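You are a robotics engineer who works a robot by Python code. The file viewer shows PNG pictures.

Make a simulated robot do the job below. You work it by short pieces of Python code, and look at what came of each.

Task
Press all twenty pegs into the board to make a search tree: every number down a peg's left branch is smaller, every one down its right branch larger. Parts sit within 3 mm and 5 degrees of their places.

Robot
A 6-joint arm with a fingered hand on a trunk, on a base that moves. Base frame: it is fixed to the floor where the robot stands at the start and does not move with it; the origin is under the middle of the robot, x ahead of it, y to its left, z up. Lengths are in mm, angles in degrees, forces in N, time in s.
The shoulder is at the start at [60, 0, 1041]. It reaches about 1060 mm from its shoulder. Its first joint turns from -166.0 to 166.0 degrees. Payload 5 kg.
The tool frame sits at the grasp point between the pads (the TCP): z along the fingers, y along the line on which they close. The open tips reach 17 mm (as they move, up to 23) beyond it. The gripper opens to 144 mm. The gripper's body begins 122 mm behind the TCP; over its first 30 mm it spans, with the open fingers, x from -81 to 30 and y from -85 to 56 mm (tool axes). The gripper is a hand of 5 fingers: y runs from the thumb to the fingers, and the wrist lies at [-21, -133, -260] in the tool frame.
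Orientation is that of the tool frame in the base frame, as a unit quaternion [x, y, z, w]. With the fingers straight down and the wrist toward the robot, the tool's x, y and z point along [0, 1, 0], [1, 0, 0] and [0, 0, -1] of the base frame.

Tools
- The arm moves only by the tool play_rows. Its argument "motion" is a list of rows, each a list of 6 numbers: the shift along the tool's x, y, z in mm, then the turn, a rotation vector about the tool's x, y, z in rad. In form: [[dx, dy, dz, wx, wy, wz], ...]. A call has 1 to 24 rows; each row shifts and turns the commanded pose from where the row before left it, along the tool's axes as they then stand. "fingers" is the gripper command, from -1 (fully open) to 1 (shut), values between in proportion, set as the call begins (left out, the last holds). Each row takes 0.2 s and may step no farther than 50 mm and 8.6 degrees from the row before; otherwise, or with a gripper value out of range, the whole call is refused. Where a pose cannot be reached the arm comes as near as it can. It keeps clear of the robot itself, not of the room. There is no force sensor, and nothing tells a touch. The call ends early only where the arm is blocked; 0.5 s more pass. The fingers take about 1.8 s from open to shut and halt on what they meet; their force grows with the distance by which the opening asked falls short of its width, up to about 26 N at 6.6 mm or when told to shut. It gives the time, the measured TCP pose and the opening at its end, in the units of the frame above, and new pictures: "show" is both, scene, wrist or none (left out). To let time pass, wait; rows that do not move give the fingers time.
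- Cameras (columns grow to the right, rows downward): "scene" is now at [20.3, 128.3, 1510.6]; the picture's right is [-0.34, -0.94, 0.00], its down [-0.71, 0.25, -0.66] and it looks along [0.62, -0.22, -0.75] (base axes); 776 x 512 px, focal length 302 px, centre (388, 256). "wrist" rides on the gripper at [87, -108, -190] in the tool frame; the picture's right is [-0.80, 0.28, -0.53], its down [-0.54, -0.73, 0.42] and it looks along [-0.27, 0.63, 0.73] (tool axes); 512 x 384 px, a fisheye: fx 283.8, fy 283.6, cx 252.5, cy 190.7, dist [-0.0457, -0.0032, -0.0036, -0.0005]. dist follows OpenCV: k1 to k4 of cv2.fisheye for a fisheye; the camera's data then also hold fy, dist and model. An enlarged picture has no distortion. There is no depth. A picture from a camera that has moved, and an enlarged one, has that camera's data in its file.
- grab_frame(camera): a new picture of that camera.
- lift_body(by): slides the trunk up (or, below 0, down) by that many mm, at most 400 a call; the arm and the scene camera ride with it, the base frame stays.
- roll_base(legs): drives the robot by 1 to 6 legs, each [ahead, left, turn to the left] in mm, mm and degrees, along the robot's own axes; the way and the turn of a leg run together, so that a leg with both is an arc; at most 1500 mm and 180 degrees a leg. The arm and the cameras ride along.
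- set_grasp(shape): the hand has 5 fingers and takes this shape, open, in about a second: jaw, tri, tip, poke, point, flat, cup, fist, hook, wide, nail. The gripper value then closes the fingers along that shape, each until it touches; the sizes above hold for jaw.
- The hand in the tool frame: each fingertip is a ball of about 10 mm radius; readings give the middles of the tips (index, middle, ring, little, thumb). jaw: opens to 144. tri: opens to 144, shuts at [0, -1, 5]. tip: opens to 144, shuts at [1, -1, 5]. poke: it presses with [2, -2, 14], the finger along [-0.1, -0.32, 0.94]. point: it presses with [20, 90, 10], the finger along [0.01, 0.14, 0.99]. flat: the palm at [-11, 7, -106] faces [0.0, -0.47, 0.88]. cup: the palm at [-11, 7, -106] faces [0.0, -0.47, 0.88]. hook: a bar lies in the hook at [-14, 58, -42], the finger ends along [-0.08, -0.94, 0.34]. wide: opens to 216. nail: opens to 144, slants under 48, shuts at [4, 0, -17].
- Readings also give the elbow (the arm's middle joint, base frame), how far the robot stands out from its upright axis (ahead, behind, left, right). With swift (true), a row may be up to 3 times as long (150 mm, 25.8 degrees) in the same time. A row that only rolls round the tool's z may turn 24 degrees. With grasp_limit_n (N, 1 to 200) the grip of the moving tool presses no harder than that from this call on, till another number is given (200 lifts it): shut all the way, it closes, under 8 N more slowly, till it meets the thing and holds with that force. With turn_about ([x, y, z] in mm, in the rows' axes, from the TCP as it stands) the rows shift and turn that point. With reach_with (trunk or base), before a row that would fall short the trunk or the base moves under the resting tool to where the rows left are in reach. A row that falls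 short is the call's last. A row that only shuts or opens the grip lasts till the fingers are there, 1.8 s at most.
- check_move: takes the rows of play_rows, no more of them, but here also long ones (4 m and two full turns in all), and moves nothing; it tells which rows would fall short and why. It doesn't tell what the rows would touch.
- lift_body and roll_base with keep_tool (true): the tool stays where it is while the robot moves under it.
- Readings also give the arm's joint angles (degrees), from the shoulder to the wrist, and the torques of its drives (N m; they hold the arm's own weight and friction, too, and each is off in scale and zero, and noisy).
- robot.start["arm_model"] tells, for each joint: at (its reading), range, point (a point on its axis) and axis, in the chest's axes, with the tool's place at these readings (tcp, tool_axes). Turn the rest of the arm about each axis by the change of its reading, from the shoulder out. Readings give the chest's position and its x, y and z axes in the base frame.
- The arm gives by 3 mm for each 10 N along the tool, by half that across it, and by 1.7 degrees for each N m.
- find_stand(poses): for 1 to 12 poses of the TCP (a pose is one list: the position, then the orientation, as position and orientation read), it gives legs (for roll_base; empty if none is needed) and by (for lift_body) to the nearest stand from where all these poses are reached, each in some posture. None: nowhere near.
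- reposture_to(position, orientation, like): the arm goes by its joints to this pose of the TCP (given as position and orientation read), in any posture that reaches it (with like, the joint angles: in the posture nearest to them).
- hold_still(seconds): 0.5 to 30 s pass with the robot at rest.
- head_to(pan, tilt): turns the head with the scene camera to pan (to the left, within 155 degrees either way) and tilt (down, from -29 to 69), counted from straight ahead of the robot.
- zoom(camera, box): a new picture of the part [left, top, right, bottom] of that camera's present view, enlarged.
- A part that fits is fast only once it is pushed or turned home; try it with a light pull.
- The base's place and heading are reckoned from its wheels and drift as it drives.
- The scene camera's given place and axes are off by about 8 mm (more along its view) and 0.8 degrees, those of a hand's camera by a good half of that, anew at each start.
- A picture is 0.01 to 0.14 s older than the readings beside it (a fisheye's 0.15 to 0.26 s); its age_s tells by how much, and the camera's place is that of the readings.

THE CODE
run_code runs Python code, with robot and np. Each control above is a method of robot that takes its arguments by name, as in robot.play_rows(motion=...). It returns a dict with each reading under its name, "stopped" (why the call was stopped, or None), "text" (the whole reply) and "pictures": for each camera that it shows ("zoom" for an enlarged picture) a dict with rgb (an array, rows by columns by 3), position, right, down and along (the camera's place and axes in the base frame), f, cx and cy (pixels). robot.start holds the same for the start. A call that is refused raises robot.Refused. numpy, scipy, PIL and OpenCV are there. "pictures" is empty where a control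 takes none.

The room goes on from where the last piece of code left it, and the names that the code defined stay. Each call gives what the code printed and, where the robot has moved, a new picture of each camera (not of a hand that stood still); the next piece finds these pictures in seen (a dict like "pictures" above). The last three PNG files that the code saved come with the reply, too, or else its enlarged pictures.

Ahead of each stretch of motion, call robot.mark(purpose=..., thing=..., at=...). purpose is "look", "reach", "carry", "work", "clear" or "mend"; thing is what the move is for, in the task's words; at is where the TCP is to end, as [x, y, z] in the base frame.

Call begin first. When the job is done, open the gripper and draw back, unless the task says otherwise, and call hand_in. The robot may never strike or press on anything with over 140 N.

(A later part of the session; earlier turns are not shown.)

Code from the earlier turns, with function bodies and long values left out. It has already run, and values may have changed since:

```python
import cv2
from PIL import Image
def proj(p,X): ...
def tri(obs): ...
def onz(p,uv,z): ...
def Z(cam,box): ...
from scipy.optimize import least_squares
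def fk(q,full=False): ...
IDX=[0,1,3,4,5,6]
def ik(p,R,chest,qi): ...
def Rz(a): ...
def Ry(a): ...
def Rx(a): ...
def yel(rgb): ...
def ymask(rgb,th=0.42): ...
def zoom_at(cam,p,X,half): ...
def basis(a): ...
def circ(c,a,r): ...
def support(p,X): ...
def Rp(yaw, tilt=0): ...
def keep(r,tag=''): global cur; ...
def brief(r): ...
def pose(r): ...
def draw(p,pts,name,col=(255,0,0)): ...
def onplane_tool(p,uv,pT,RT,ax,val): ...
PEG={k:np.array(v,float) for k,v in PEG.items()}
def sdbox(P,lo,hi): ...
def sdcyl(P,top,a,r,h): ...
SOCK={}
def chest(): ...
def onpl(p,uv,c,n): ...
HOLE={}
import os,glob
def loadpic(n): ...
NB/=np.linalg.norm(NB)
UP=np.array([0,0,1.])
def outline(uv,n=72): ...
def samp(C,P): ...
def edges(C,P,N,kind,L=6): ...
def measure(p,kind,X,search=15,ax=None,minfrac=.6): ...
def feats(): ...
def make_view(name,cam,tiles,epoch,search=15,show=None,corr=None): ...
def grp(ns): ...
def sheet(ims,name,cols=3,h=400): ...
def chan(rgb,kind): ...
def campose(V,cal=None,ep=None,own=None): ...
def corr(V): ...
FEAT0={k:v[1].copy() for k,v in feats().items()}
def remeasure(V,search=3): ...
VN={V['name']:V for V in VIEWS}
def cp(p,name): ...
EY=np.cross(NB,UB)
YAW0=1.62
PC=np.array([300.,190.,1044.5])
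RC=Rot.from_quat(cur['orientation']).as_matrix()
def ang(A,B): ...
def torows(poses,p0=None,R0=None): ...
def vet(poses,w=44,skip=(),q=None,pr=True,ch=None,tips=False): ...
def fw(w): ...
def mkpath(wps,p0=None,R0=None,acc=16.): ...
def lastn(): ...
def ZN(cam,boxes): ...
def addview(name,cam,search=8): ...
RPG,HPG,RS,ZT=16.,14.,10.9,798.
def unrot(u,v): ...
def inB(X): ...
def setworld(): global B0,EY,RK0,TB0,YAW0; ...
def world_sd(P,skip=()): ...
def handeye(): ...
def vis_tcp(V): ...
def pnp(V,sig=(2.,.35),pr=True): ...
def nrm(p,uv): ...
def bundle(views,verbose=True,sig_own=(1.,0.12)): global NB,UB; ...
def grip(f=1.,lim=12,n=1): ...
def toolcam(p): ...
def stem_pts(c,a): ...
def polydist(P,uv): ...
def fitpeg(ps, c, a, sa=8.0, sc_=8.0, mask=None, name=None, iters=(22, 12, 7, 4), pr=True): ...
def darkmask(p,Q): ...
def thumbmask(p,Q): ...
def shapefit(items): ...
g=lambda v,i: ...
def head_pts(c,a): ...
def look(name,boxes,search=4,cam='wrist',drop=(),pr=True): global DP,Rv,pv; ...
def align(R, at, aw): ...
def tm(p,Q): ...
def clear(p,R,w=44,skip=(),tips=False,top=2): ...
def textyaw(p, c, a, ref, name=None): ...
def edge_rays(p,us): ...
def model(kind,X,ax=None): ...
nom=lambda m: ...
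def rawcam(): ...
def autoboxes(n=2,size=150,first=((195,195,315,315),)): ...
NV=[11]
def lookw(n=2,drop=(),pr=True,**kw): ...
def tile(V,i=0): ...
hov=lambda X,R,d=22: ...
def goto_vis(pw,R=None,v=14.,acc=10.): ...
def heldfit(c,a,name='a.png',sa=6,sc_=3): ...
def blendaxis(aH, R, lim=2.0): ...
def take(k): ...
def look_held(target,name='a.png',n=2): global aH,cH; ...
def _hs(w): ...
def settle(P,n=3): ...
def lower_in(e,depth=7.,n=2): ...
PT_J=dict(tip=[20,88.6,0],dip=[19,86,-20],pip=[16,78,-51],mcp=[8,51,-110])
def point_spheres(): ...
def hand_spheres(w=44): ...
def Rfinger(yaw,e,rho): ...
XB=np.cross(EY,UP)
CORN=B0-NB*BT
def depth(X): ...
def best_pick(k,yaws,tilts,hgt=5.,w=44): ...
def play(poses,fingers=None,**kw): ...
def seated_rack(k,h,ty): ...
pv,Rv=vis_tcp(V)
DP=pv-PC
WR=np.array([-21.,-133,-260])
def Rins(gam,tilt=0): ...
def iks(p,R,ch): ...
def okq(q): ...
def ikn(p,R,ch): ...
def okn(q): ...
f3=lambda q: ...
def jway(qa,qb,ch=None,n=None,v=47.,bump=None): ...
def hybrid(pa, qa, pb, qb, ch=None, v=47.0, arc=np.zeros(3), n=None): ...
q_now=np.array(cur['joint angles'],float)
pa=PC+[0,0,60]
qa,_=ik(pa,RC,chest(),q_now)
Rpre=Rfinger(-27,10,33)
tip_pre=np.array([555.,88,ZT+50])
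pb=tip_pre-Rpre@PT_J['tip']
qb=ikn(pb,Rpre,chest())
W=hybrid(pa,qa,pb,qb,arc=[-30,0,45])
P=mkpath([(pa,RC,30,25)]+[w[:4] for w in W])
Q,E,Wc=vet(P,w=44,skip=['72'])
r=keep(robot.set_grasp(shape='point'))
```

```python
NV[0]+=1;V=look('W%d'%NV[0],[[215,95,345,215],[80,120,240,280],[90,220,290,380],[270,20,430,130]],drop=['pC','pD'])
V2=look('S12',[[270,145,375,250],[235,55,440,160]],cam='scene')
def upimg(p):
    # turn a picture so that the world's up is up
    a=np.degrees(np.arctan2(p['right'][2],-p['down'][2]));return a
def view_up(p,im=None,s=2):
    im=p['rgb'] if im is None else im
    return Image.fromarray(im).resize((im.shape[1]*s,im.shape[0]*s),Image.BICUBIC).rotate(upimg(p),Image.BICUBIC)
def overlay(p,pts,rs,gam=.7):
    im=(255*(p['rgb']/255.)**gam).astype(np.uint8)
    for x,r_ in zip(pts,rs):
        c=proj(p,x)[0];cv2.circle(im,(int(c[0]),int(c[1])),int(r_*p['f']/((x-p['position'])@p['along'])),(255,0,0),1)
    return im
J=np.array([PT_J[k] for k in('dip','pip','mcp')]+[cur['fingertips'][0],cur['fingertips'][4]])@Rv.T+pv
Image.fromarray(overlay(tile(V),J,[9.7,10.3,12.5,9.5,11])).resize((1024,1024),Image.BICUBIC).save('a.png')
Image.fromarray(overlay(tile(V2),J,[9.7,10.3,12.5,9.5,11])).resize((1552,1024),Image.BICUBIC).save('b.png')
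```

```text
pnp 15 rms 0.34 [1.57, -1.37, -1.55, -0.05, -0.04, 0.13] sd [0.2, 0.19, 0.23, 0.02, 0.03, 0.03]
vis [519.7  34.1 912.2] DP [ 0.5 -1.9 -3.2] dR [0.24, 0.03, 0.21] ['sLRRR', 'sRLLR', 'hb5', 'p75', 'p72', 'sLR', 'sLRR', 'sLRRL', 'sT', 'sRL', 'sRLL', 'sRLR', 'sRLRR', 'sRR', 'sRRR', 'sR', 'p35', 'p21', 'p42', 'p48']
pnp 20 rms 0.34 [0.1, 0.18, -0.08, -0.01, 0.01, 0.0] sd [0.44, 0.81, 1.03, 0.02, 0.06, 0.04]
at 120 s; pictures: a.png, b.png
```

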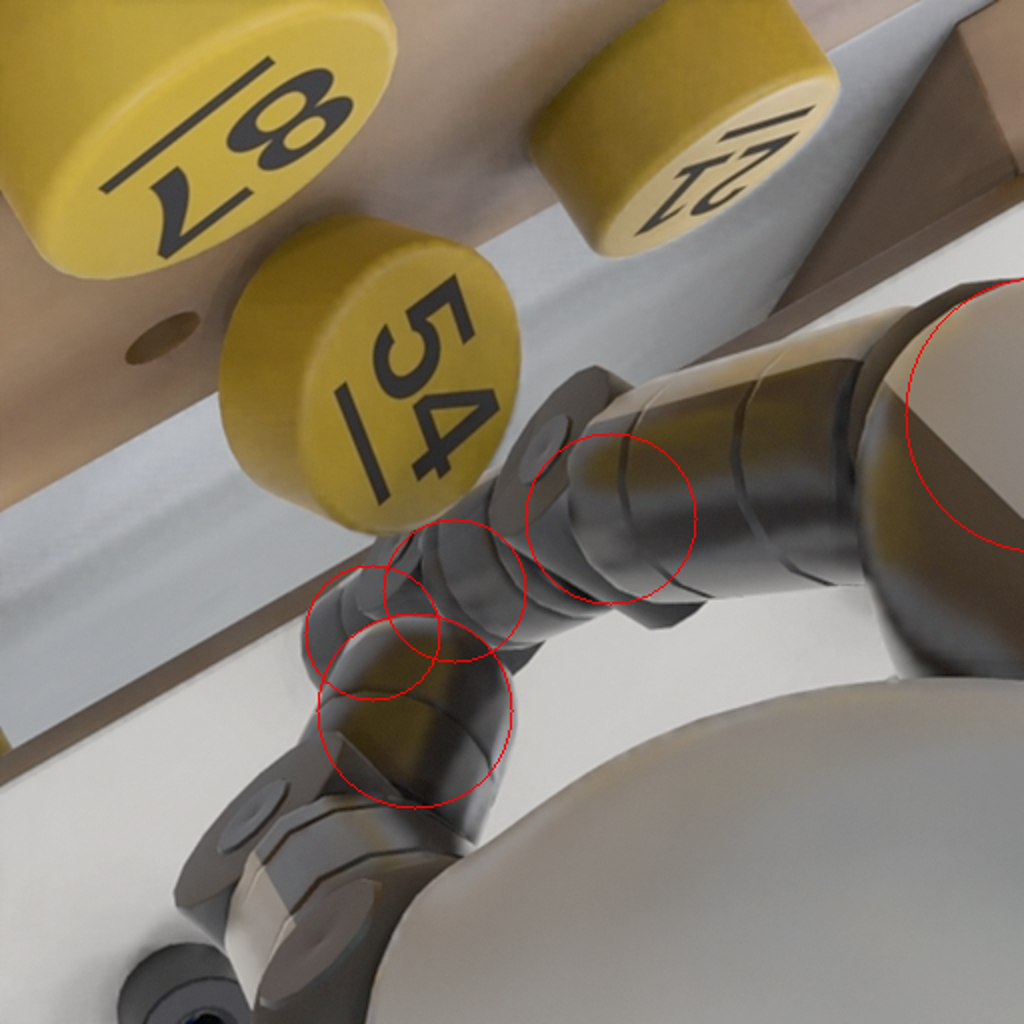

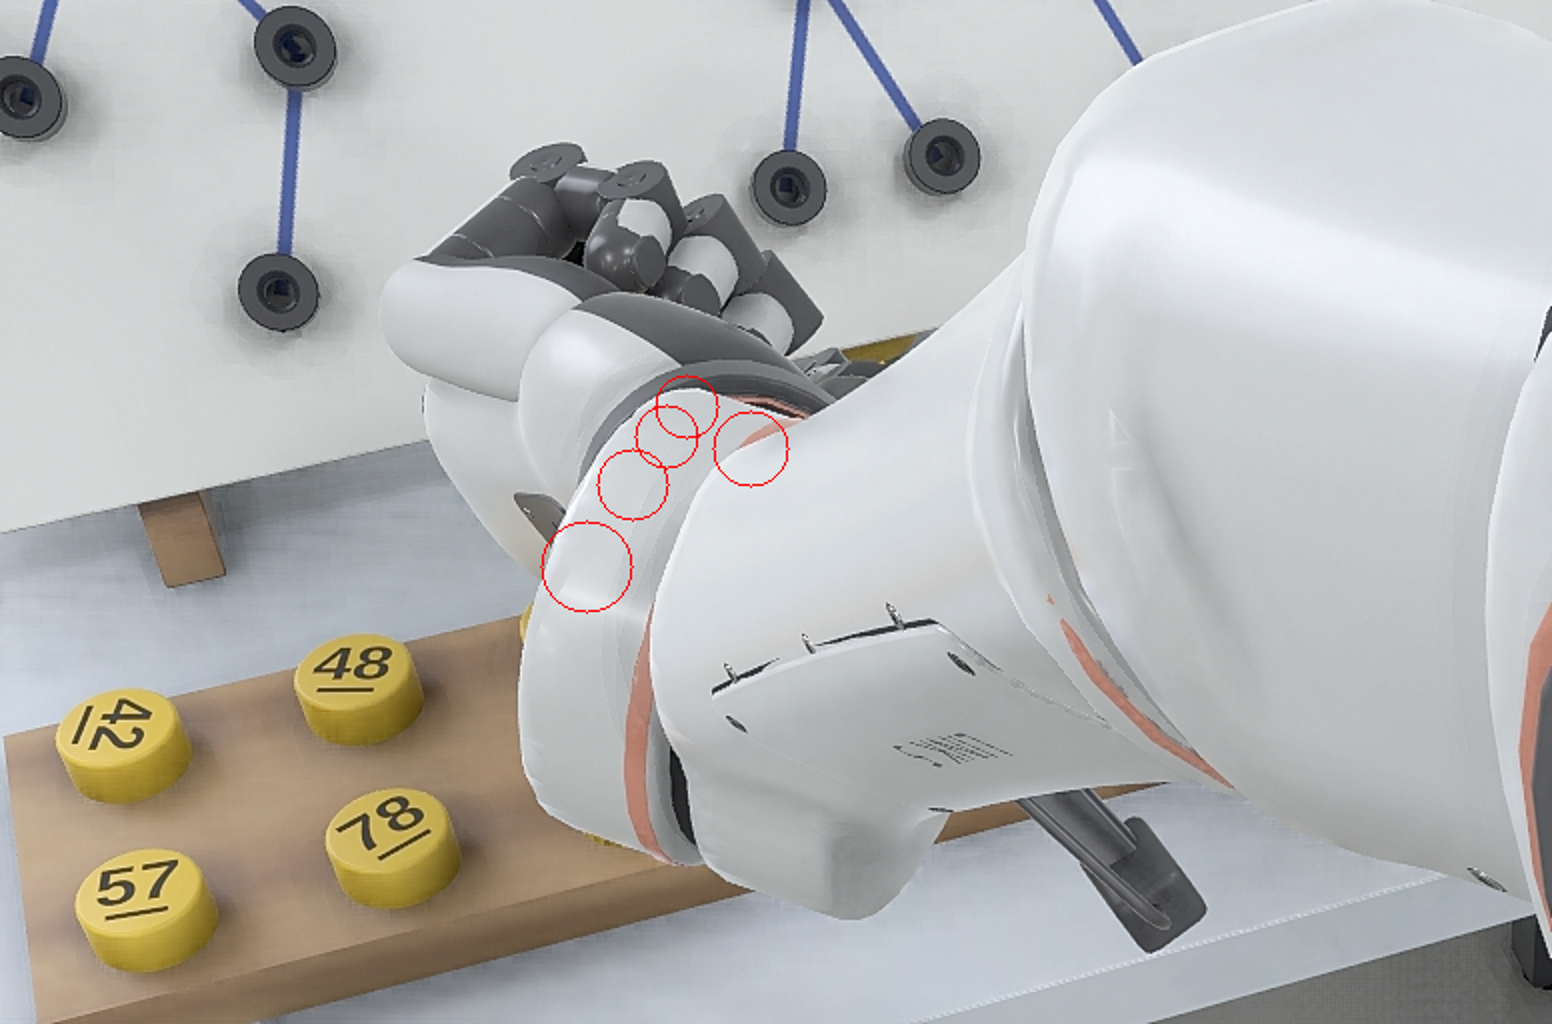

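```python
w_=toolcam(tile(V))
for n,uv,x in[('th IP',(251,815),37),('th MP',(333,935),30),('idx PIP',(548,447),25.5),('idx DIP',(400,553),28)]:print(n,onplane_tool(w_,np.array(uv)/2,np.zeros(3),np.eye(3),0,x))
PT_J=dict(tip=[20.4,90.8,.3],dip=[18.5,87,-18],pip=[16,80,-50],mcp=[8,51,-110])
def _ps():
    S=[];nm=[]
    def seg(n,a,b,ra,rb,m=3):
        for t in np.linspace(0,1,m): S.append([*(np.array(a)*(1-t)+np.array(b)*t),ra*(1-t)+rb*t]);nm.append(n)
    J=PT_J
    seg('tip',J['tip'],J['dip'],9.5,9.7,4);seg('idx2',J['dip'],J['pip'],9.7,10.3,9);seg('idx3',J['pip'],J['mcp'],10.3,12.5,12)
    S0,n0=_hs(100)
    for s,n in zip(S0,n0):
        if n in('mid','ring','little','back','heel','wrist','cam'):S.append(list(s));nm.append(n)
    seg('thumb',[3,-42,-138],[18,-22,-68],23,15,4);seg('thumb',[18,-22,-68],[25,16,-38],14,12.5,5);seg('ttip',[25,16,-38],[25.7,46.2,-37.8],12.5,11.5,5)
    return np.array(S),nm
_PS=_ps()
def point_spheres():return _PS
def fpose(dep,lat,h,yaw,e,rho):
    X=CORN+XB*dep+EY*lat;X[2]=ZT+h;R=Rfinger(yaw+YAW0,e,rho);return X-R@PT_J['tip'],R
def lat(X):return (X-CORN)@EY
LC=lat(PEG['C']);print(LC,depth(PEG['C']))
for dep in(-20,-5,10,22,30,34,36):
    out=[]
    for yaw in(-30,-38,-46):
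        for e in(0,1.5,3,5,8,11,14):
            for rho in(27,32,37):
                p,R=fpose(dep,LC+29,13.3,yaw,e,rho);c=clear(p,R,skip=['C','D'],top=3);out.append((c[0][0]+.1*c[1][0],yaw,e,rho,c))
    out.sort(reverse=True);print(dep,out[0][1:]);print('   ',next(o for o in out if o[1]!=out[0][1])[1:])
```

```text
th IP [ 37.   24.9 -32. ]
th MP [ 30.    5.1 -47.9]
idx PIP [ 25.5  85.3 -48.1]
idx DIP [ 28.   85.7 -20. ]
-287.6782334302732 26.745021441814828
-20 (-46, 14, 37, [(5.6, '21', 'idx3'), (8.3, 'table', 'idx2'), (8.7, 'rack', 'idx3')])
    (-38, 14, 37, [(4.0, '54', 'idx3'), (6.1, 'rack', 'idx3'), (8.3, 'table', 'idx2')])
-5 (-38, 14, 37, [(3.8, 'board', 'tip'), (8.3, 'table', 'idx2'), (11.6, '21', 'idx3')])
    (-46, 14, 37, [(3.8, 'board', 'tip'), (8.3, 'table', 'idx2'), (9.2, '21', 'idx3')])
10 (-38, 8, 37, [(0.8, 'board', 'tip'), (4.8, '21', 'back'), (6.4, 'table', 'idx2')])
    (-30, 8, 37, [(0.8, 'board', 'tip'), (1.6, '54', 'idx3'), (5.9, 'rack', 'idx3')])
22 (-46, 1.5, 37, [(1.5, 'board', 'idx2'), (1.7, '21', 'back'), (2.6, 'rack', 'back')])
    (-38, 3, 37, [(0.9, 'board', 'idx2'), (1.6, 'rack', 'idx3'), (1.7, '21', 'back')])
30 (-46, 0, 37, [(2.1, 'board', 'idx2'), (3.0, 'table', 'idx2'), (4.3, 'rack', 'back')])
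    (-38, 1.5, 37, [(1.2, 'board', 'idx2'), (2.0, 'rack', 'back'), (4.3, 'table', 'idx2')])
34 (-46, 0, 37, [(2.1, 'board', 'ttip'), (3.0, 'table', 'idx2'), (7.4, 'rack', 'back')])
    (-38, 1.5, 37, [(1.0, 'board', 'idx2'), (3.5, 'rack', 'back'), (4.3, 'table', 'idx2')])
36 (-38, 1.5, 32, [(0.9, 'board', 'idx2'), (2.8, 'rack', 'back'), (3.6, 'table', 'cam')])
    (-46, 1.5, 32, [(0.4, 'board', 'idx3'), (3.6, 'table', 'cam'), (7.3, '21', 'back')])
at 120 s; pictures: none, as the robot has not moved
```

```python
L0=LC+29
def fw_(dep,la,h,yaw,e,rho,v=20,b=8):
    p,R=fpose(dep,la,h,yaw,e,rho);return (p-DP,R,v,b)
P=settle(mkpath([fw_(-30,L0+8,24,-44,15,37,30,10),fw_(-12,L0,14.5,-46,13,37,12)]));Q,E,W=vet([(p+DP,R) for p,R in P],skip=['C','D'])
assert W[0][0]>3
robot.mark(purpose='reach',thing='peg hidden under the middle of the board',at=P[-1][0].round().tolist())
r=play(P)
def lookf(boxes=None,drop=()):
    NV[0]+=1;p=rawcam();pT,RT=pose(cur)
    V=look('W%d'%NV[0],boxes or [[205,120,305,220],[70,150,240,320],[150,230,330,384],[270,20,440,140]],drop=['pC','pD',*drop])
    X=pv+Rv@np.array(cur['fingertips'][0]);X[2]+=0
    X2=pv+Rv@PT_J['tip']
    print('tip: depth %.1f lat-LC %.1f h %.1f'%(depth(X2),lat(X2)-LC,X2[2]-ZT),'read',cur['fingertips'][0],cur['fingertips'][4],'torq',np.array(cur['joint torques'])[IDX].round(1))
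    return V
V=lookf()
J=np.array([PT_J[k] for k in('tip','dip','pip')])@Rv.T+pv
view_up(tile(V),overlay(tile(V),J,[9.5,9.7,10.3])).save('a.png')
```

```text
9 rows; ik err 0.0 max dq [ 1.  2.  3. 13.  3.  9.] min|J6| 30 end [ -18.   16.  114.   85.  -42. -163.] 
   clear [(6.5, '21', 'idx3', 5), (6.5, 'board', 'tip', 5), (9.2, '54', 'ttip', 3), (9.2, 'table', 'idx2', 5)]
t 121.9 pos [540.2  12.2 886. ] err [ 0.3 -0.9 -3. ] ang 0.19 open 0.3 q [ -19.   15.  114.   85.  -42. -163.] chest z 894.2
pnp 15 rms 0.26 [2.02, -0.81, 0.87, 0.11, -0.07, -0.17] sd [0.15, 0.14, 0.18, 0.02, 0.02, 0.02]
vis [540.5  11.3 887.3] DP [ 0.6 -1.8 -1.7] dR [0.11, -0.07, 0.08] ['sRLLR', 'sRLR', 'sRLRR', 'sRRRL', 'sRRRR', 'hb5', 'hf6', 'p74', 'p75', 'p72', 'sLRRR', 'sT', 'sRL', 'sRLL', 'sRR', 'sR', 'p35', 'p21']
tip: depth -11.8 lat-LC 29.3 h 16.1 read [20.4, 89.5, 0.1] [24.7, 43.9, -39.0] torq [  0.1 -25.8 -14.4  -1.5  -1.8   0. ]
at 122 s; pictures: scene, wrist, a.png
```

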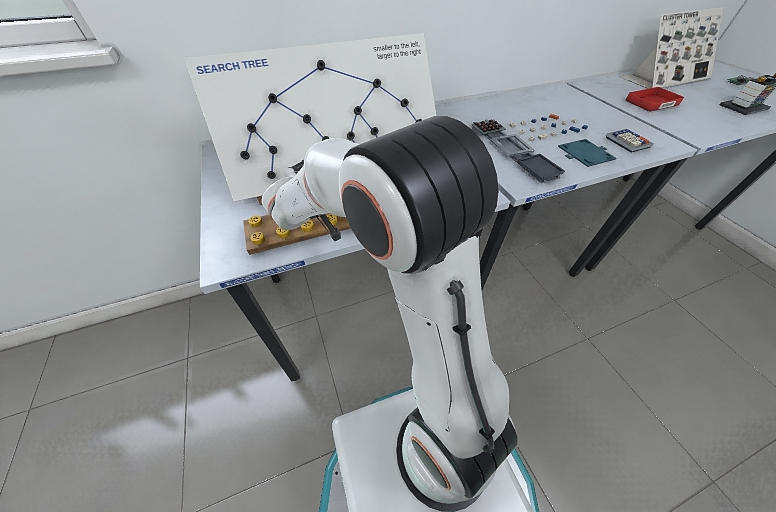

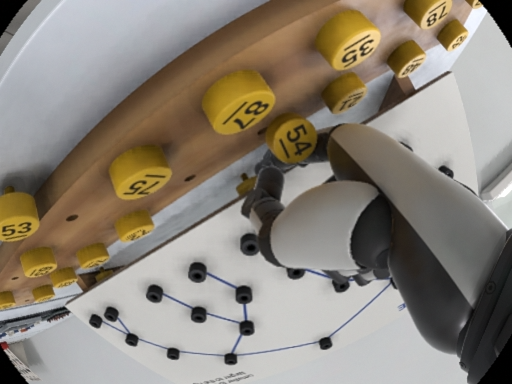

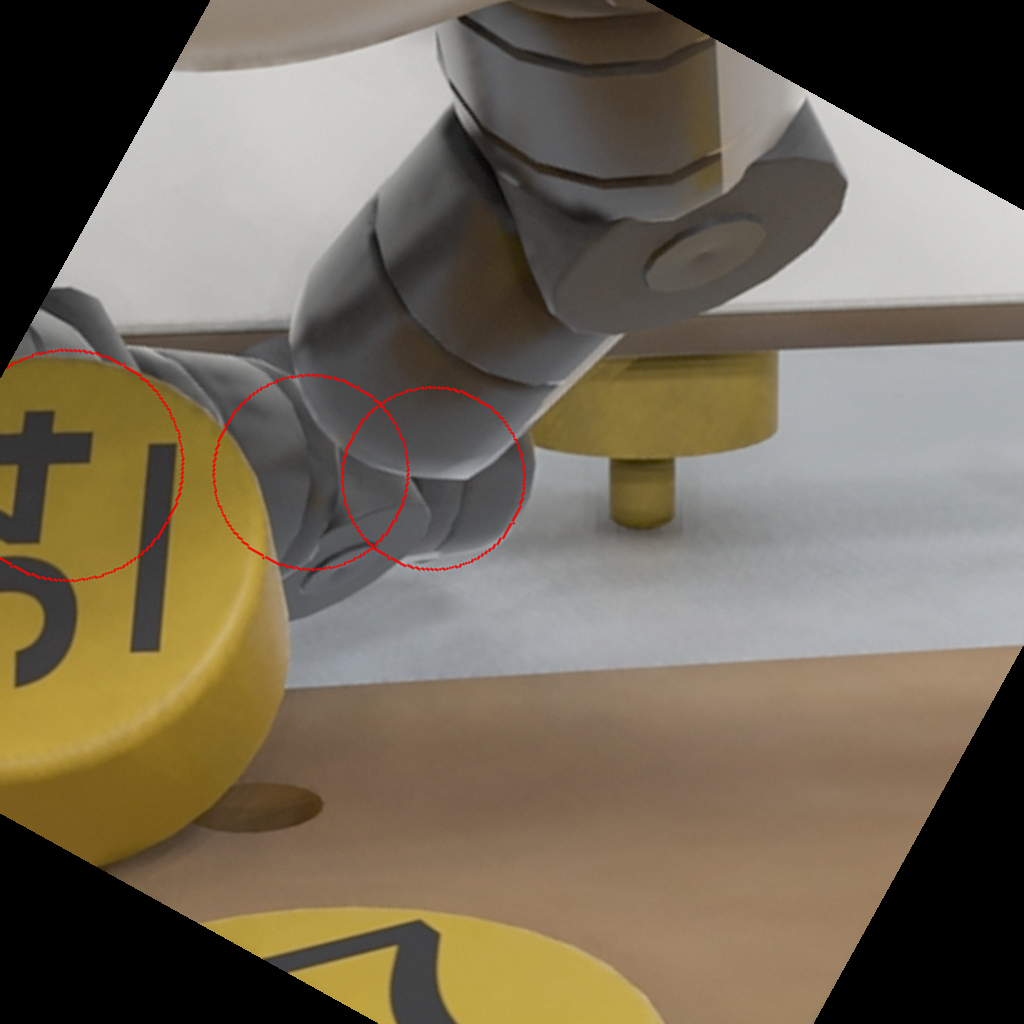

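```python
def undermask(p,Q):
    # points of the outline that the board's edge or the finger hide
    e=proj(p,[CORN+EY*(-200),CORN+EY*(-600)]);n=np.array([-(e[1]-e[0])[1],(e[1]-e[0])[0]]);n/=np.linalg.norm(n)
    s=np.sign((proj(p,CORN+EY*(-300)+[0,0,5])[0]-e[0])@n)
    m=((Q-e[0])@n)*s>-3
    return m|darkmask(p,Q)
cC,aC=fitpeg(tile(V),PEG['C'],UP,mask=undermask,sa=.3,sc_=1.,name='b.png',iters=(12,8,5,4));print('C depth %.1f lat %.1f h %.1f'%(depth(cC),lat(cC)-LC,cC[2]-ZT))
PT_J=dict(tip=[20.2,89.6,.8],dip=[18.5,86.2,-17.6],pip=[16,79.5,-49.7],mcp=[8,51,-110]);_PS=_ps()
P=settle(mkpath([fw_(-4,L0,13.6,-46,11.5,37,8,3),fw_(10,L0,13,-46,6,37,8,5),fw_(23,L0,13.2,-46,2,37,8)],acc=6));Q,E,W=vet([(p+DP,R) for p,R in P],skip=['C','D'])
```

```text
peg face [624.7  23.  825.6] mid [624.7  23.  818.6] axis [-0.001, -0.002, 1.0] n 44 rms 0.57 sd [0.86, 0.17, 0.23, 0.28, 0.16]
C depth 26.2 lat 0.1 h 25.5
12 rows; ik err 0.0 max dq [0. 1. 1. 2. 2. 2.] min|J6| 42 end [ -20.   24.  112.   74.  -54. -149.] 
   clear [(-1.1, '21', 'back', 5), (1.0, 'board', 'idx2', 6), (4.1, 'table', 'idx2', 8)]
at 122 s; pictures: b.png
```

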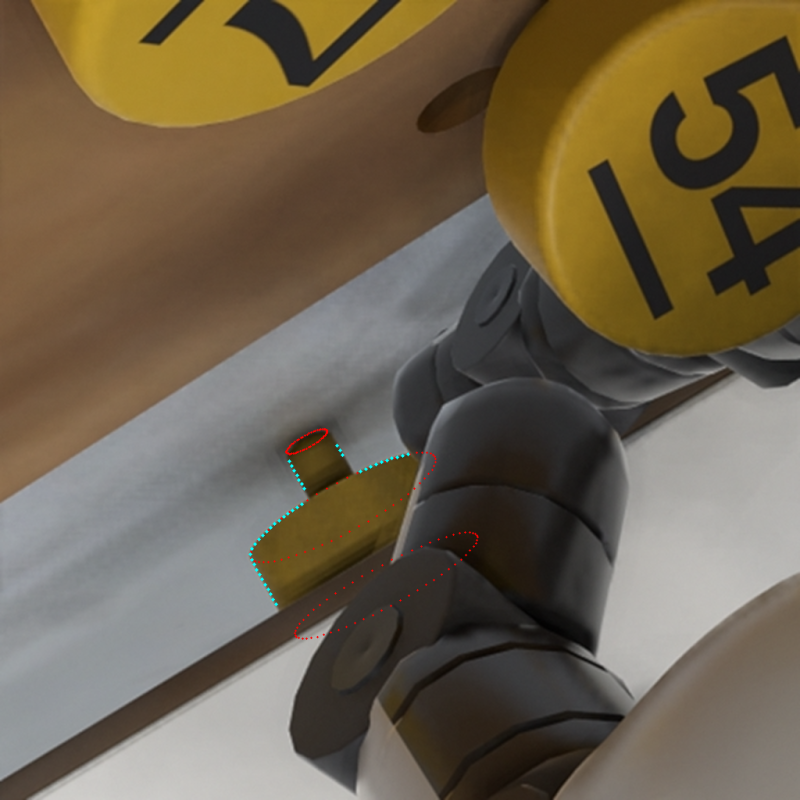

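```python
from scipy.optimize import minimize
def fclear(x,skip,pegs=()):
    p,R=fpose(*x);S,nm=hand_spheres();P=S[:,:3]@R.T+p;out=[]
    for k,d in world_sd(P,skip).items():out.append((d-S[:,3]).min()-(0 if k in('table','board') else 1.5))
    return np.array(out)
def fopt(deps,x0s,skip,lo=(9.5,-55,-1,26),hi=(15,-28,16,42),wl=.02):
    X=[];prev=None
    for dep,x0 in zip(deps,x0s):
        x0=np.array(x0,float);ref=x0 if prev is None else .5*(x0+prev)
        def f(x):
            c=fclear([dep,*x],skip);return np.log(np.exp(-c*1.2).sum())/1.2+np.sum(np.array([wl,.05,.008,.01,.01])*(x-ref)**2)
        s=minimize(f,ref,method='Powell',bounds=[(x0[0]-15,x0[0]+15)]+list(zip(lo,hi)),options=dict(xtol=.2,ftol=1e-2,maxfev=250));prev=s.x;X.append([dep,*s.x])
        p,R=fpose(dep,*s.x);print(dep,(s.x-[LC,0,0,0,0]).round(1),clear(p,R,skip=skip,top=3))
    return X
XP=fopt([-4,4,12,20,27,34.5],[[L0,13,-44,12,37],[L0,12.5,-43,10,37],[L0,12.5,-43,7,37],[L0,13,-44,3,37],[L0,13.3,-45,1,36],[L0,13.5,-45,.5,35]],['D'])
```

```text
-4 [ 28.9  13.2 -43.9  13.2  37.1] [(3.6, 'board', 'tip'), (7.7, 'table', 'idx2'), (8.3, '21', 'idx3')]
4 [ 28.4  12.3 -40.5  10.5  37.5] [(2.6, 'board', 'tip'), (6.0, 'table', 'idx2'), (6.1, '21', 'idx3')]
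12 [ 27.9  11.7 -37.7   7.8  37.8] [(2.0, 'board', 'tip'), (4.5, 'table', 'idx2'), (5.3, '21', 'back')]
20 [ 29.2  11.6 -36.6   5.6  38.5] [(1.6, 'board', 'idx2'), (3.7, 'table', 'idx2'), (4.5, 'C', 'tip')]
27 [ 30.2  11.8 -40.7   3.1  39. ] [(1.9, 'board', 'idx2'), (3.1, 'table', 'idx2'), (4.5, '21', 'back')]
34.5 [ 30.6  12.5 -44.1   0.6  35.2] [(2.4, 'board', 'idx2'), (2.8, 'table', 'idx2'), (5.9, 'rack', 'back')]
at 122 s; pictures: none, as the robot has not moved
```

```python
P=settle(mkpath([fw_(*x,7,4) for x in XP[:4]],acc=6));Q,E,W=vet([(p+DP,R) for p,R in P],skip=['C','D'])
r=play(P)
V=lookf()
def showf(V,name='a.png'):
    J=np.array([PT_J[k] for k in('tip','dip','pip')])@Rv.T+pv
    view_up(tile(V),overlay(tile(V),J,[9.5,9.7,10.3])).save(name)
showf(V)
```

```text
15 rows; ik err 0.0 max dq [1. 1. 0. 3. 2. 2.] min|J6| 37 end [ -14.   19.  116.   56.  -40. -147.] 
   clear [(1.6, 'board', 'idx2', 11), (3.7, 'table', 'idx2', 11), (4.6, '21', 'back', 10)]
t 125.0 pos [573.5  14.1 881.6] err [-0.2 -0.  -2.6] ang 0.33 open 136.3 q [ -15.   18.  116.   57.  -39. -147.] chest z 894.2
pnp 12 rms 0.23 [-0.2, -1.17, 0.37, 0.0, -0.14, 0.03] sd [0.23, 0.19, 0.19, 0.03, 0.03, 0.04]
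vis [574.3  12.9 881.6] DP [ 0.6 -1.2 -2.6] dR [0.34, 0.09, 0.16] ['sRL', 'sRLL', 'sRLLR', 'sRLR', 'sRLRR', 'hb5', 'p72', 'sLR', 'sLRR', 'sLRRR', 'sT', 'sR', 'p87']
tip: depth 19.8 lat-LC 30.4 h 10.9 read [19.8, 89.0, -0.7] [24.7, 43.9, -39.0] torq [  0.2 -26.3 -14.4  -1.   -2.5   0.1]
at 125 s; pictures: scene, wrist, a.png
```

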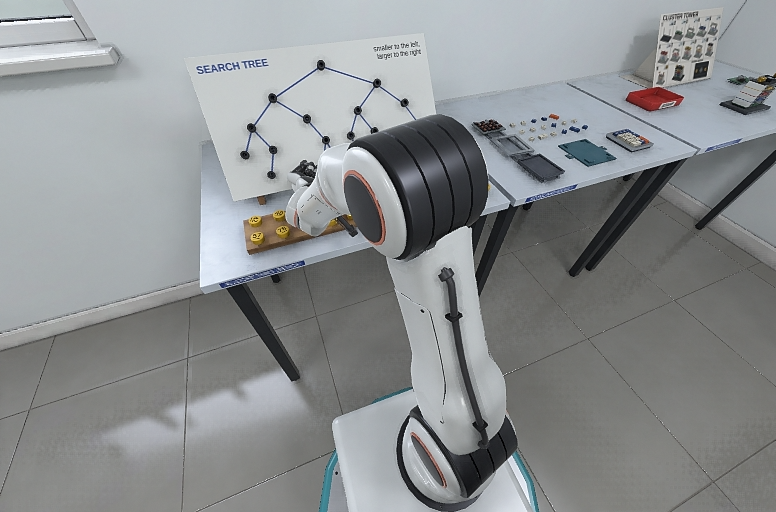

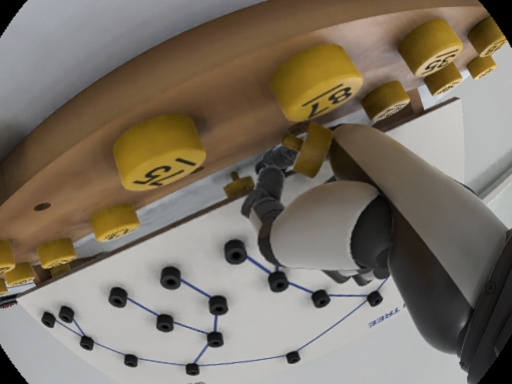

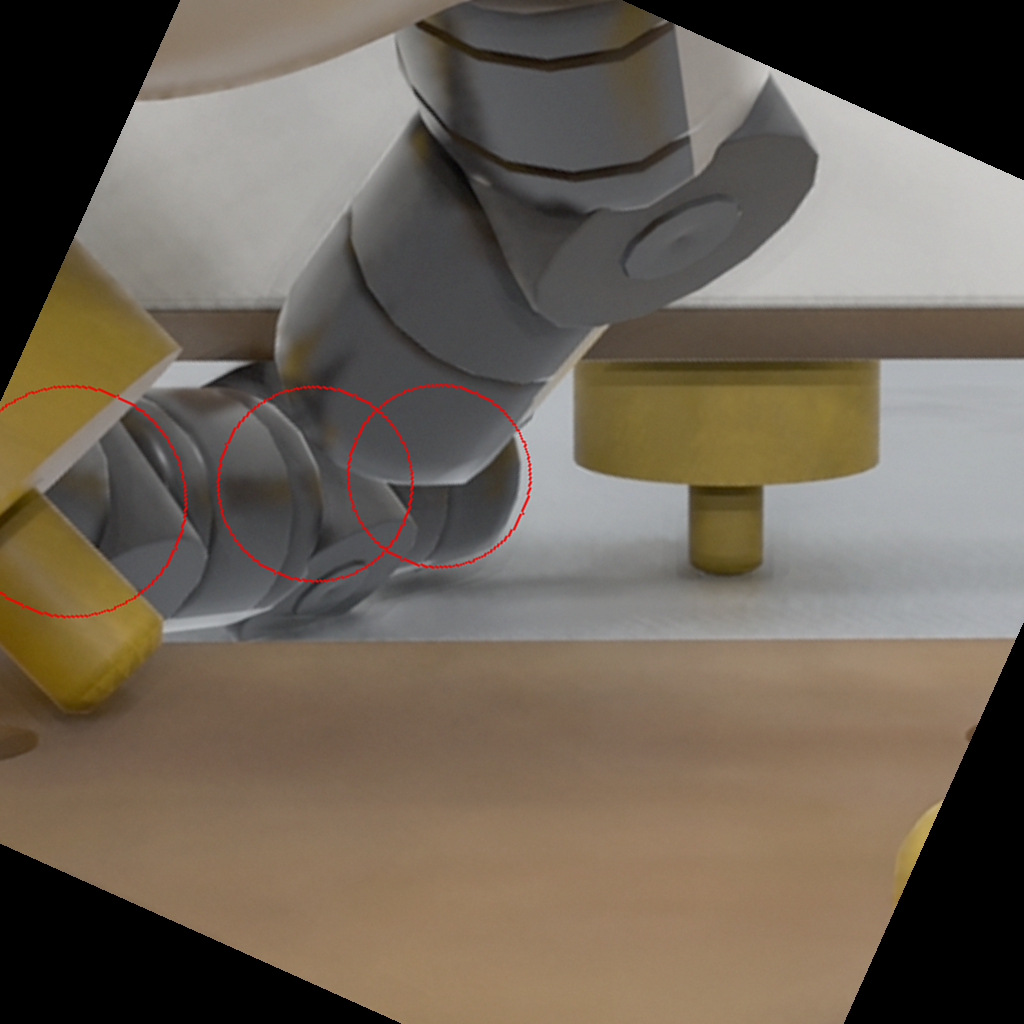

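```python
z=cp(Z('wrist',[255,95,355,195]),V['name'])
view_up(z).save('a.png')
print(HOLE['b4'],proj(z,HOLE['b4']))
W_=VN['W%d'%(NV[0]-2)];z0=tile(W_)
c0=onz(z0,(205,188),ZT+18+21);print('then',c0, 'hole b4 px',proj(z0,HOLE['b4'])*2,'b5',proj(z0,HOLE['b5'])*2)
b=zoom_at('scene',seen['scene'],HOLE['b4'],45);Image.fromarray(b['rgb']).save('b.png')
print(sorted(glob.glob('pics/*wrist.png'))[-5:])
```

```text
[489.6  70.8 818.1] [[195.  183.9]]
then [475.5  87.6 839.1] hole b4 px [[163.7 338.7]] b5 [[-353.8  624.3]]
['pics/251_wrist.png', 'pics/253_wrist.png', 'pics/256_wrist.png', 'pics/268_wrist.png', 'pics/274_wrist.png']
at 125 s; pictures: a.png, b.png
```

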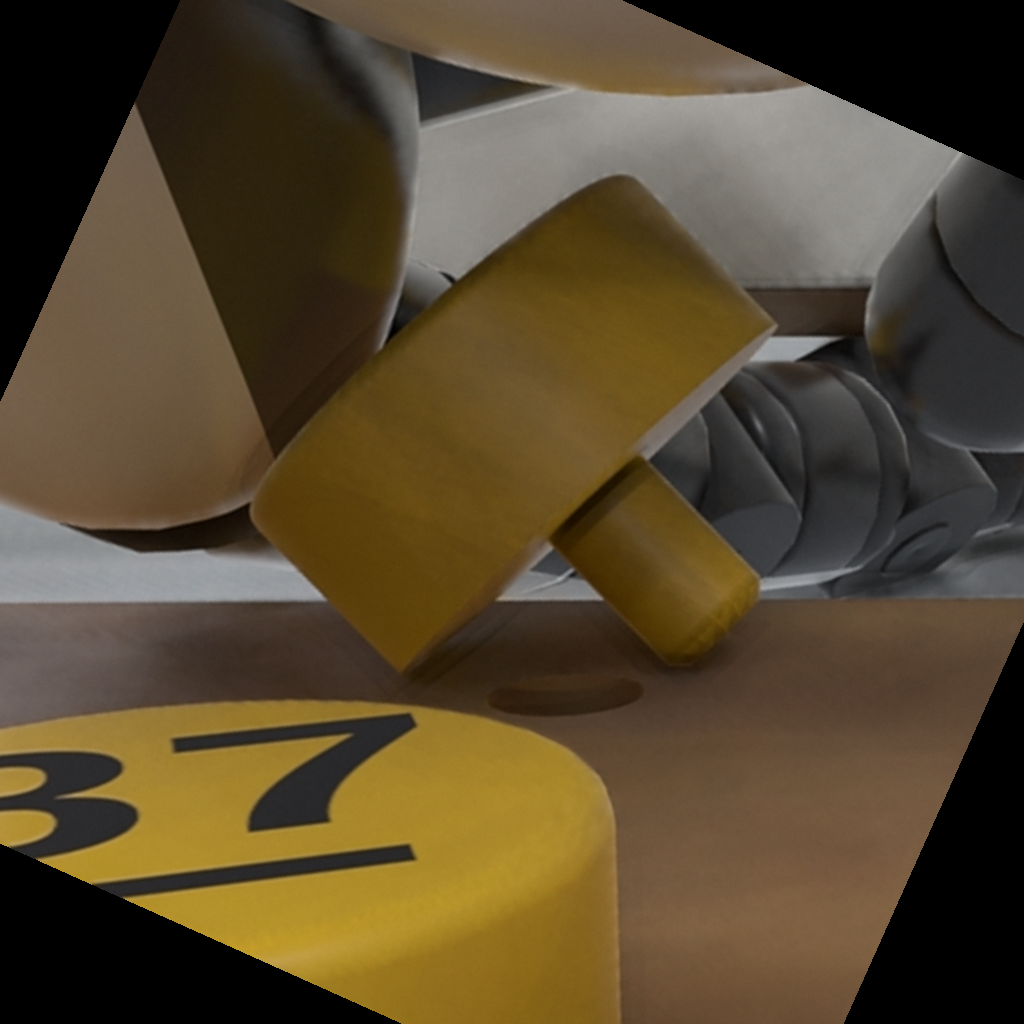

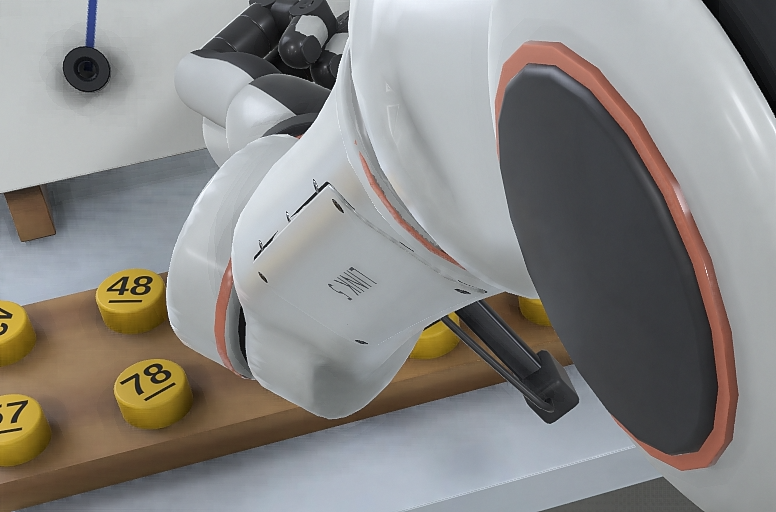

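```python
import inspect
print(PT_J)
w=robot.grab_frame(camera='wrist'); s=robot.grab_frame(camera='scene')
from PIL import Image
Image.fromarray(w['pictures']['wrist']['rgb']).resize((1024,768)).save('a.png')
Image.fromarray(s['pictures']['scene']['rgb']).resize((1552,1024)).save('b.png')
```

```text
{'tip': [20.2, 89.6, 0.8], 'dip': [18.5, 86.2, -17.6], 'pip': [16, 79.5, -49.7], 'mcp': [8, 51, -110]}
at 125 s; pictures: a.png, b.png
```

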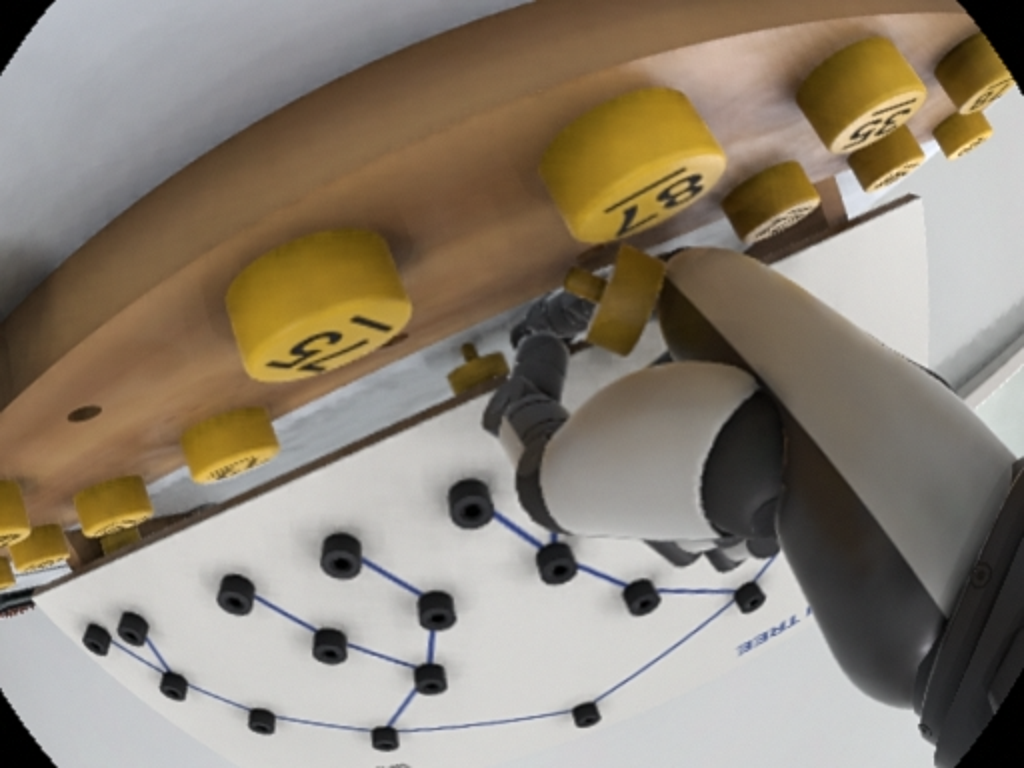

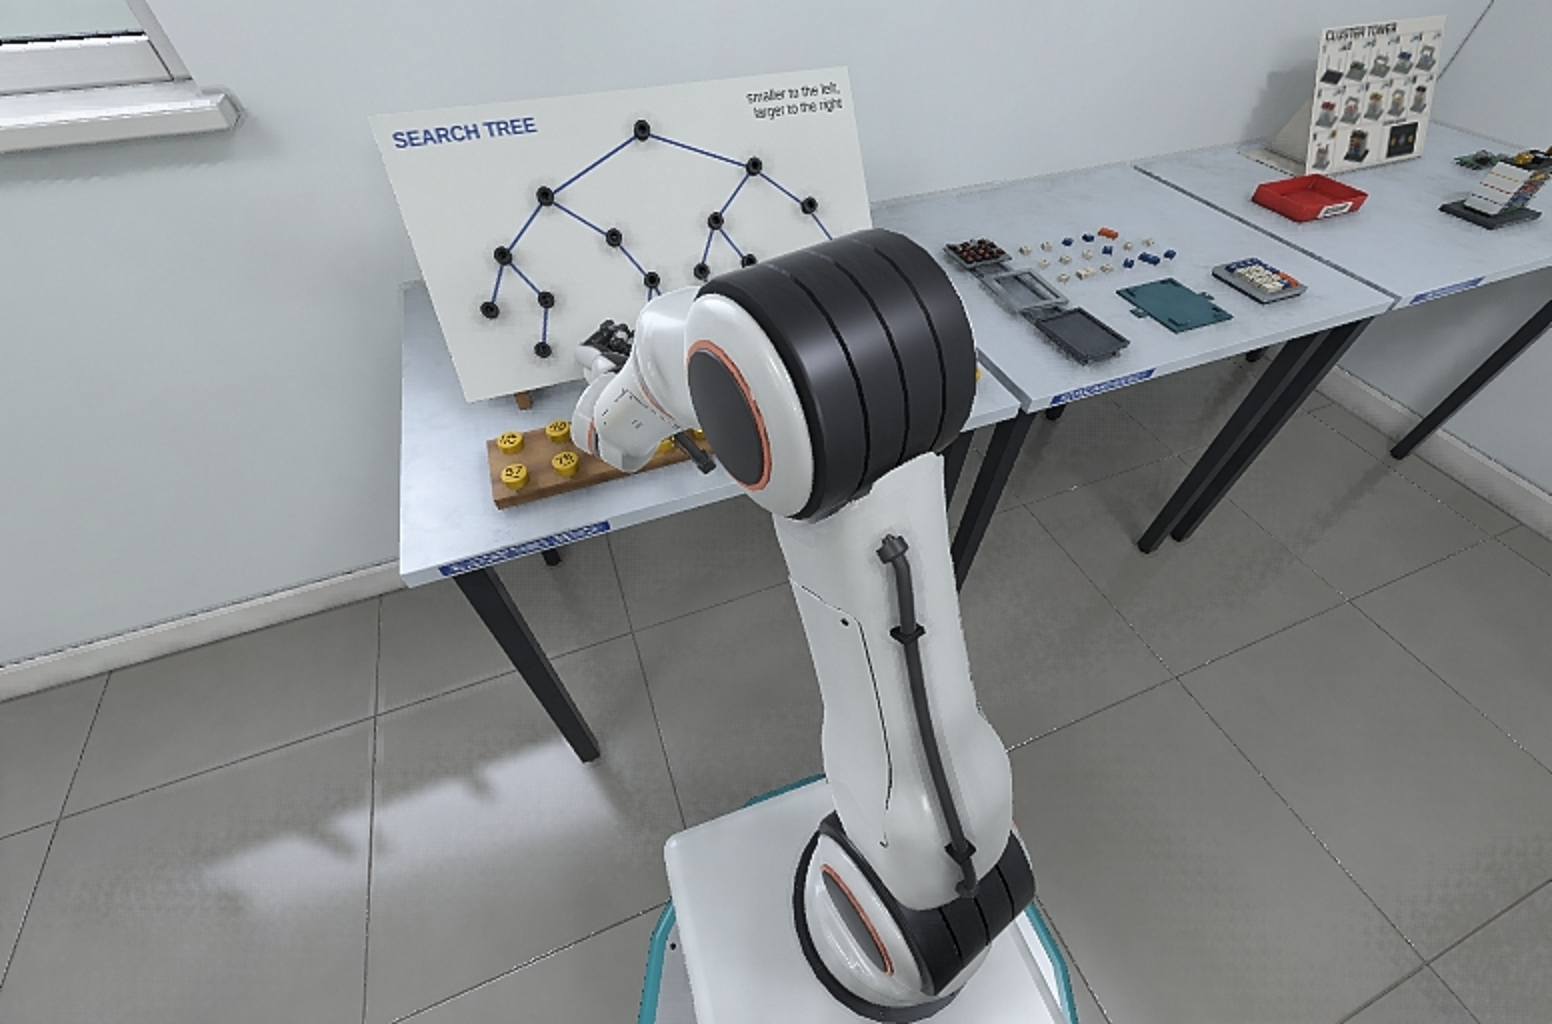

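```python
take('54');FEAT0.pop('p54',None)
V=lookf()
z=Z('wrist',[215,100,355,205])
view_up(z,z['rgb']).save('a.png') if False else None
Image.fromarray(z['rgb'][::-1,::-1]).resize((z['rgb'].shape[1]*2,z['rgb'].shape[0]*2),Image.BICUBIC).save('a.png')
```

```text
pnp 12 rms 0.23 [-0.21, -1.17, 0.37, 0.0, -0.14, 0.03] sd [0.23, 0.19, 0.19, 0.03, 0.03, 0.04]
vis [574.3  12.9 881.6] DP [ 0.6 -1.2 -2.6] dR [0.34, 0.09, 0.16] ['sRL', 'sRLL', 'sRLLR', 'sRLR', 'sRLRR', 'hb5', 'p72', 'sLR', 'sLRR', 'sLRRR', 'sT', 'sR', 'p87']
tip: depth 19.8 lat-LC 30.4 h 10.9 read [19.8, 89.0, -0.7] [24.7, 43.9, -39.0] torq [  0.2 -26.3 -14.4  -1.   -2.5   0.1]
at 125 s; pictures: a.png
```

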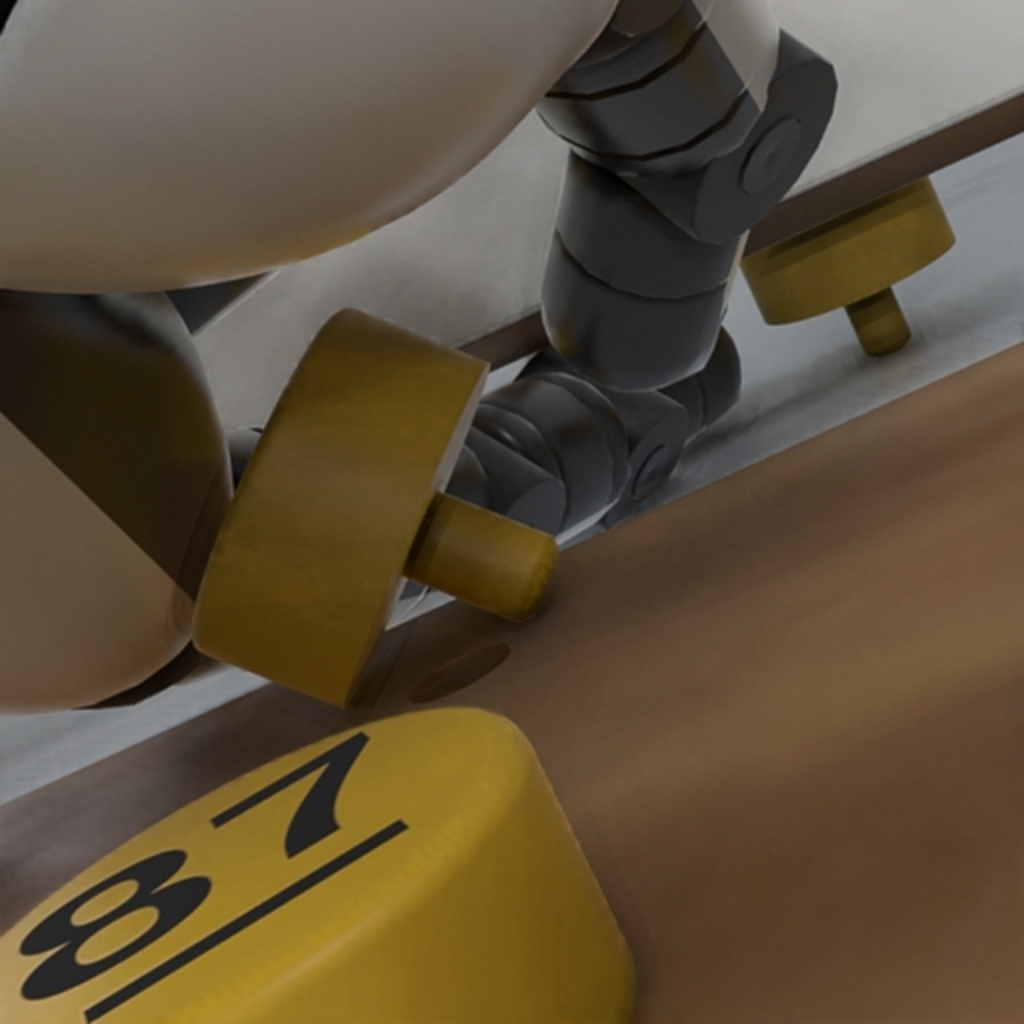

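```python
zc=cp(z,V['name'])
# initial guess from the picture (flipped 2x picture -> original px)
def fl(u,v):return np.array([511-u/2,511-v/2])
print(z['rgb'].shape)
rim=onz(zc,fl(345,708),ZT+18);st=onz(zc,fl(525,620),ZT+18)
print(rim,st,HOLE['b4'])
d=(rim-st);d[2]=0;d/=np.linalg.norm(d)
ang=np.radians(45)
a=d*np.sin(ang)+UP*np.cos(ang)
c=rim+16*(-d*np.cos(ang)+UP*np.sin(ang))+14*a
c54,a54=fitpeg([zc],c,a,mask=darkmask,name='a.png')
print(np.degrees(np.arccos(a54[2])), 'lowest',head_pts(c54,a54)[:,2].min()-ZT-18,stem_pts(c54,a54)[:,2].min()-ZT-18)
S,nm=point_spheres();print([(n,s.round(0).tolist()) for n,s in zip(nm,S)])
```

```text
(512, 512, 3)
[493.3  81.9 818.1] [495.7  65.1 818.1] [489.6  70.8 818.1]
peg face [496.8  80.4 839.5] mid [497.   75.6 834.4] axis [-0.026, 0.686, 0.728] n 41 rms 0.90 sd [0.89, 0.26, 0.25, 0.39, 0.41]
43.317514100422386 lowest 0.26439159172286963 0.26900775430112844
[('tip', [20.0, 90.0, 1.0, 10.0]), ('tip', [20.0, 88.0, -5.0, 10.0]), ('tip', [19.0, 87.0, -11.0, 10.0]), ('tip', [18.0, 86.0, -18.0, 10.0]), ('idx2', [18.0, 86.0, -18.0, 10.0]), ('idx2', [18.0, 85.0, -22.0, 10.0]), ('idx2', [18.0, 85.0, -26.0, 10.0]), ('idx2', [18.0, 84.0, -30.0, 10.0]), ('idx2', [17.0, 83.0, -34.0, 10.0]), ('idx2', [17.0, 82.0, -38.0, 10.0]), ('idx2', [17.0, 81.0, -42.0, 10.0]), ('idx2', [16.0, 80.0, -46.0, 10.0]), ('idx2', [16.0, 80.0, -50.0, 10.0]), ('idx3', [16.0, 80.0, -50.0, 10.0]), ('idx3', [15.0, 77.0, -55.0, 10.0]), ('idx3', [15.0, 74.0, -61.0, 11.0]), ('idx3', [14.0, 72.0, -66.0, 11.0]), ('idx3', [13.0, 69.0, -72.0, 11.0]), ('idx3', [12.0, 67.0, -77.0, 11.0]), ('idx3', [12.0, 64.0, -83.0, 12.0]), ('idx3', [11.0, 61.0, -88.0, 12.0]), ('idx3', [10.0, 59.0, -94.0, 12.0]), ('idx3', [9.0, 56.0, -99.0, 12.0]), ('idx3', [9.0, 54.0, -105.0, 12.0]), ('idx3',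 [8.0, 51.0, -110.0, 12.0]), ('mid', [-13.0, 39.0, -42.0, 12.0]), ('mid', [-13.0, 27.0, -44.0, 12.0]), ('mid', [-12.0, 16.0, -47.0, 12.0]), ('mid', [-12.0, 4.0, -50.0, 12.0]), ('mid', [-13.0, 39.0, -42.0, 12.0]), ('mid', [-14.0, 43.0, -63.0, 13.0]), ('mid', [-14.0, 48.0, -84.0, 13.0]), ('mid', [-15.0, 52.0, -105.0, 13.0]), ('ring', [-38.0, 35.0, -49.0, 12.0]), ('ring', [-37.0, 24.0, -52.0, 12.0]), ('ring', [-37.0, 12.0, -55.0, 12.0]), ('ring', [-36.0, 0.0, -58.0, 12.0]), ('ring', [-38.0, 35.0, -49.0, 12.0]), ('ring', [-38.0, 39.0, -69.0, 13.0]), ('ring', [-39.0, 42.0, -90.0, 13.0]), ('ring', [-39.0, 46.0, -110.0, 13.0]), ('little', [-64.0, 25.0, -62.0, 12.0]), ('little', [-60.0, 11.0, -65.0, 12.0]), ('little', [-56.0, -2.0, -68.0, 12.0]), ('little', [-64.0, 25.0, -62.0, 12.0]), ('little', [-64.0, 27.0, -81.0, 13.0]), ('little', [-65.0, 30.0, -99.0, 14.0]), ('little', [-65.0, 32.0, -118.0, 15.0]), ('back', [5.0, 42.0, -116.0, 15.0]), ('back', [-17.0, 37.0, -118.0, 16.0]), ('back', [-40.0, 33.0, -120.0, 16.0]), ('back', [-62.0, 28.0, -122.0, 17.0]), ('back', [0.0, -14.0, -150.0, 21.0]), ('back', [-28.0, -17.0, -150.0, 22.0]), ('back', [-55.0, -20.0, -150.0, 24.0]), ('heel', [0.0, -80.0, -150.0, 28.0]), ('heel', [-45.0, -75.0, -150.0, 30.0]), ('wrist', [-21.0, -72.0, -178.0, 38.0]), ('wrist', [-21.0, -86.0, -196.0, 43.0]), ('wrist', [-21.0, -100.0, -215.0, 48.0]), ('wrist', [-21.0, -100.0, -215.0, 48.0]), ('wrist', [-21.0, -116.0, -238.0, 55.0]), ('wrist', [-21.0, -133.0, -260.0, 62.0]), ('cam', [88.0, -113.0, -198.0, 25.0]), ('cam', [20.0, -95.0, -205.0, 12.0]), ('cam', [48.0, -102.0, -202.0, 12.0]), ('cam', [75.0, -110.0, -200.0, 12.0]), ('thumb', [3.0, -42.0, -138.0, 23.0]), ('thumb', [8.0, -35.0, -115.0, 20.0]), ('thumb', [13.0, -29.0, -91.0, 18.0]), ('thumb', [18.0, -22.0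, -68.0, 15.0]), ('thumb', [18.0, -22.0, -68.0, 14.0]), ('thumb', [20.0, -12.0, -60.0, 14.0]), ('thumb', [22.0, -3.0, -53.0, 13.0]), ('thumb', [23.0, 6.0, -46.0, 13.0]), ('thumb', [25.0, 16.0, -38.0, 12.0]), ('ttip', [25.0, 16.0, -38.0, 12.0]), ('ttip', [25.0, 24.0, -38.0, 12.0]), ('ttip', [25.0, 31.0, -38.0, 12.0]), ('ttip', [26.0, 39.0, -38.0, 12.0]), ('ttip', [26.0, 46.0, -38.0, 12.0])]
at 125 s; pictures: a.png
```

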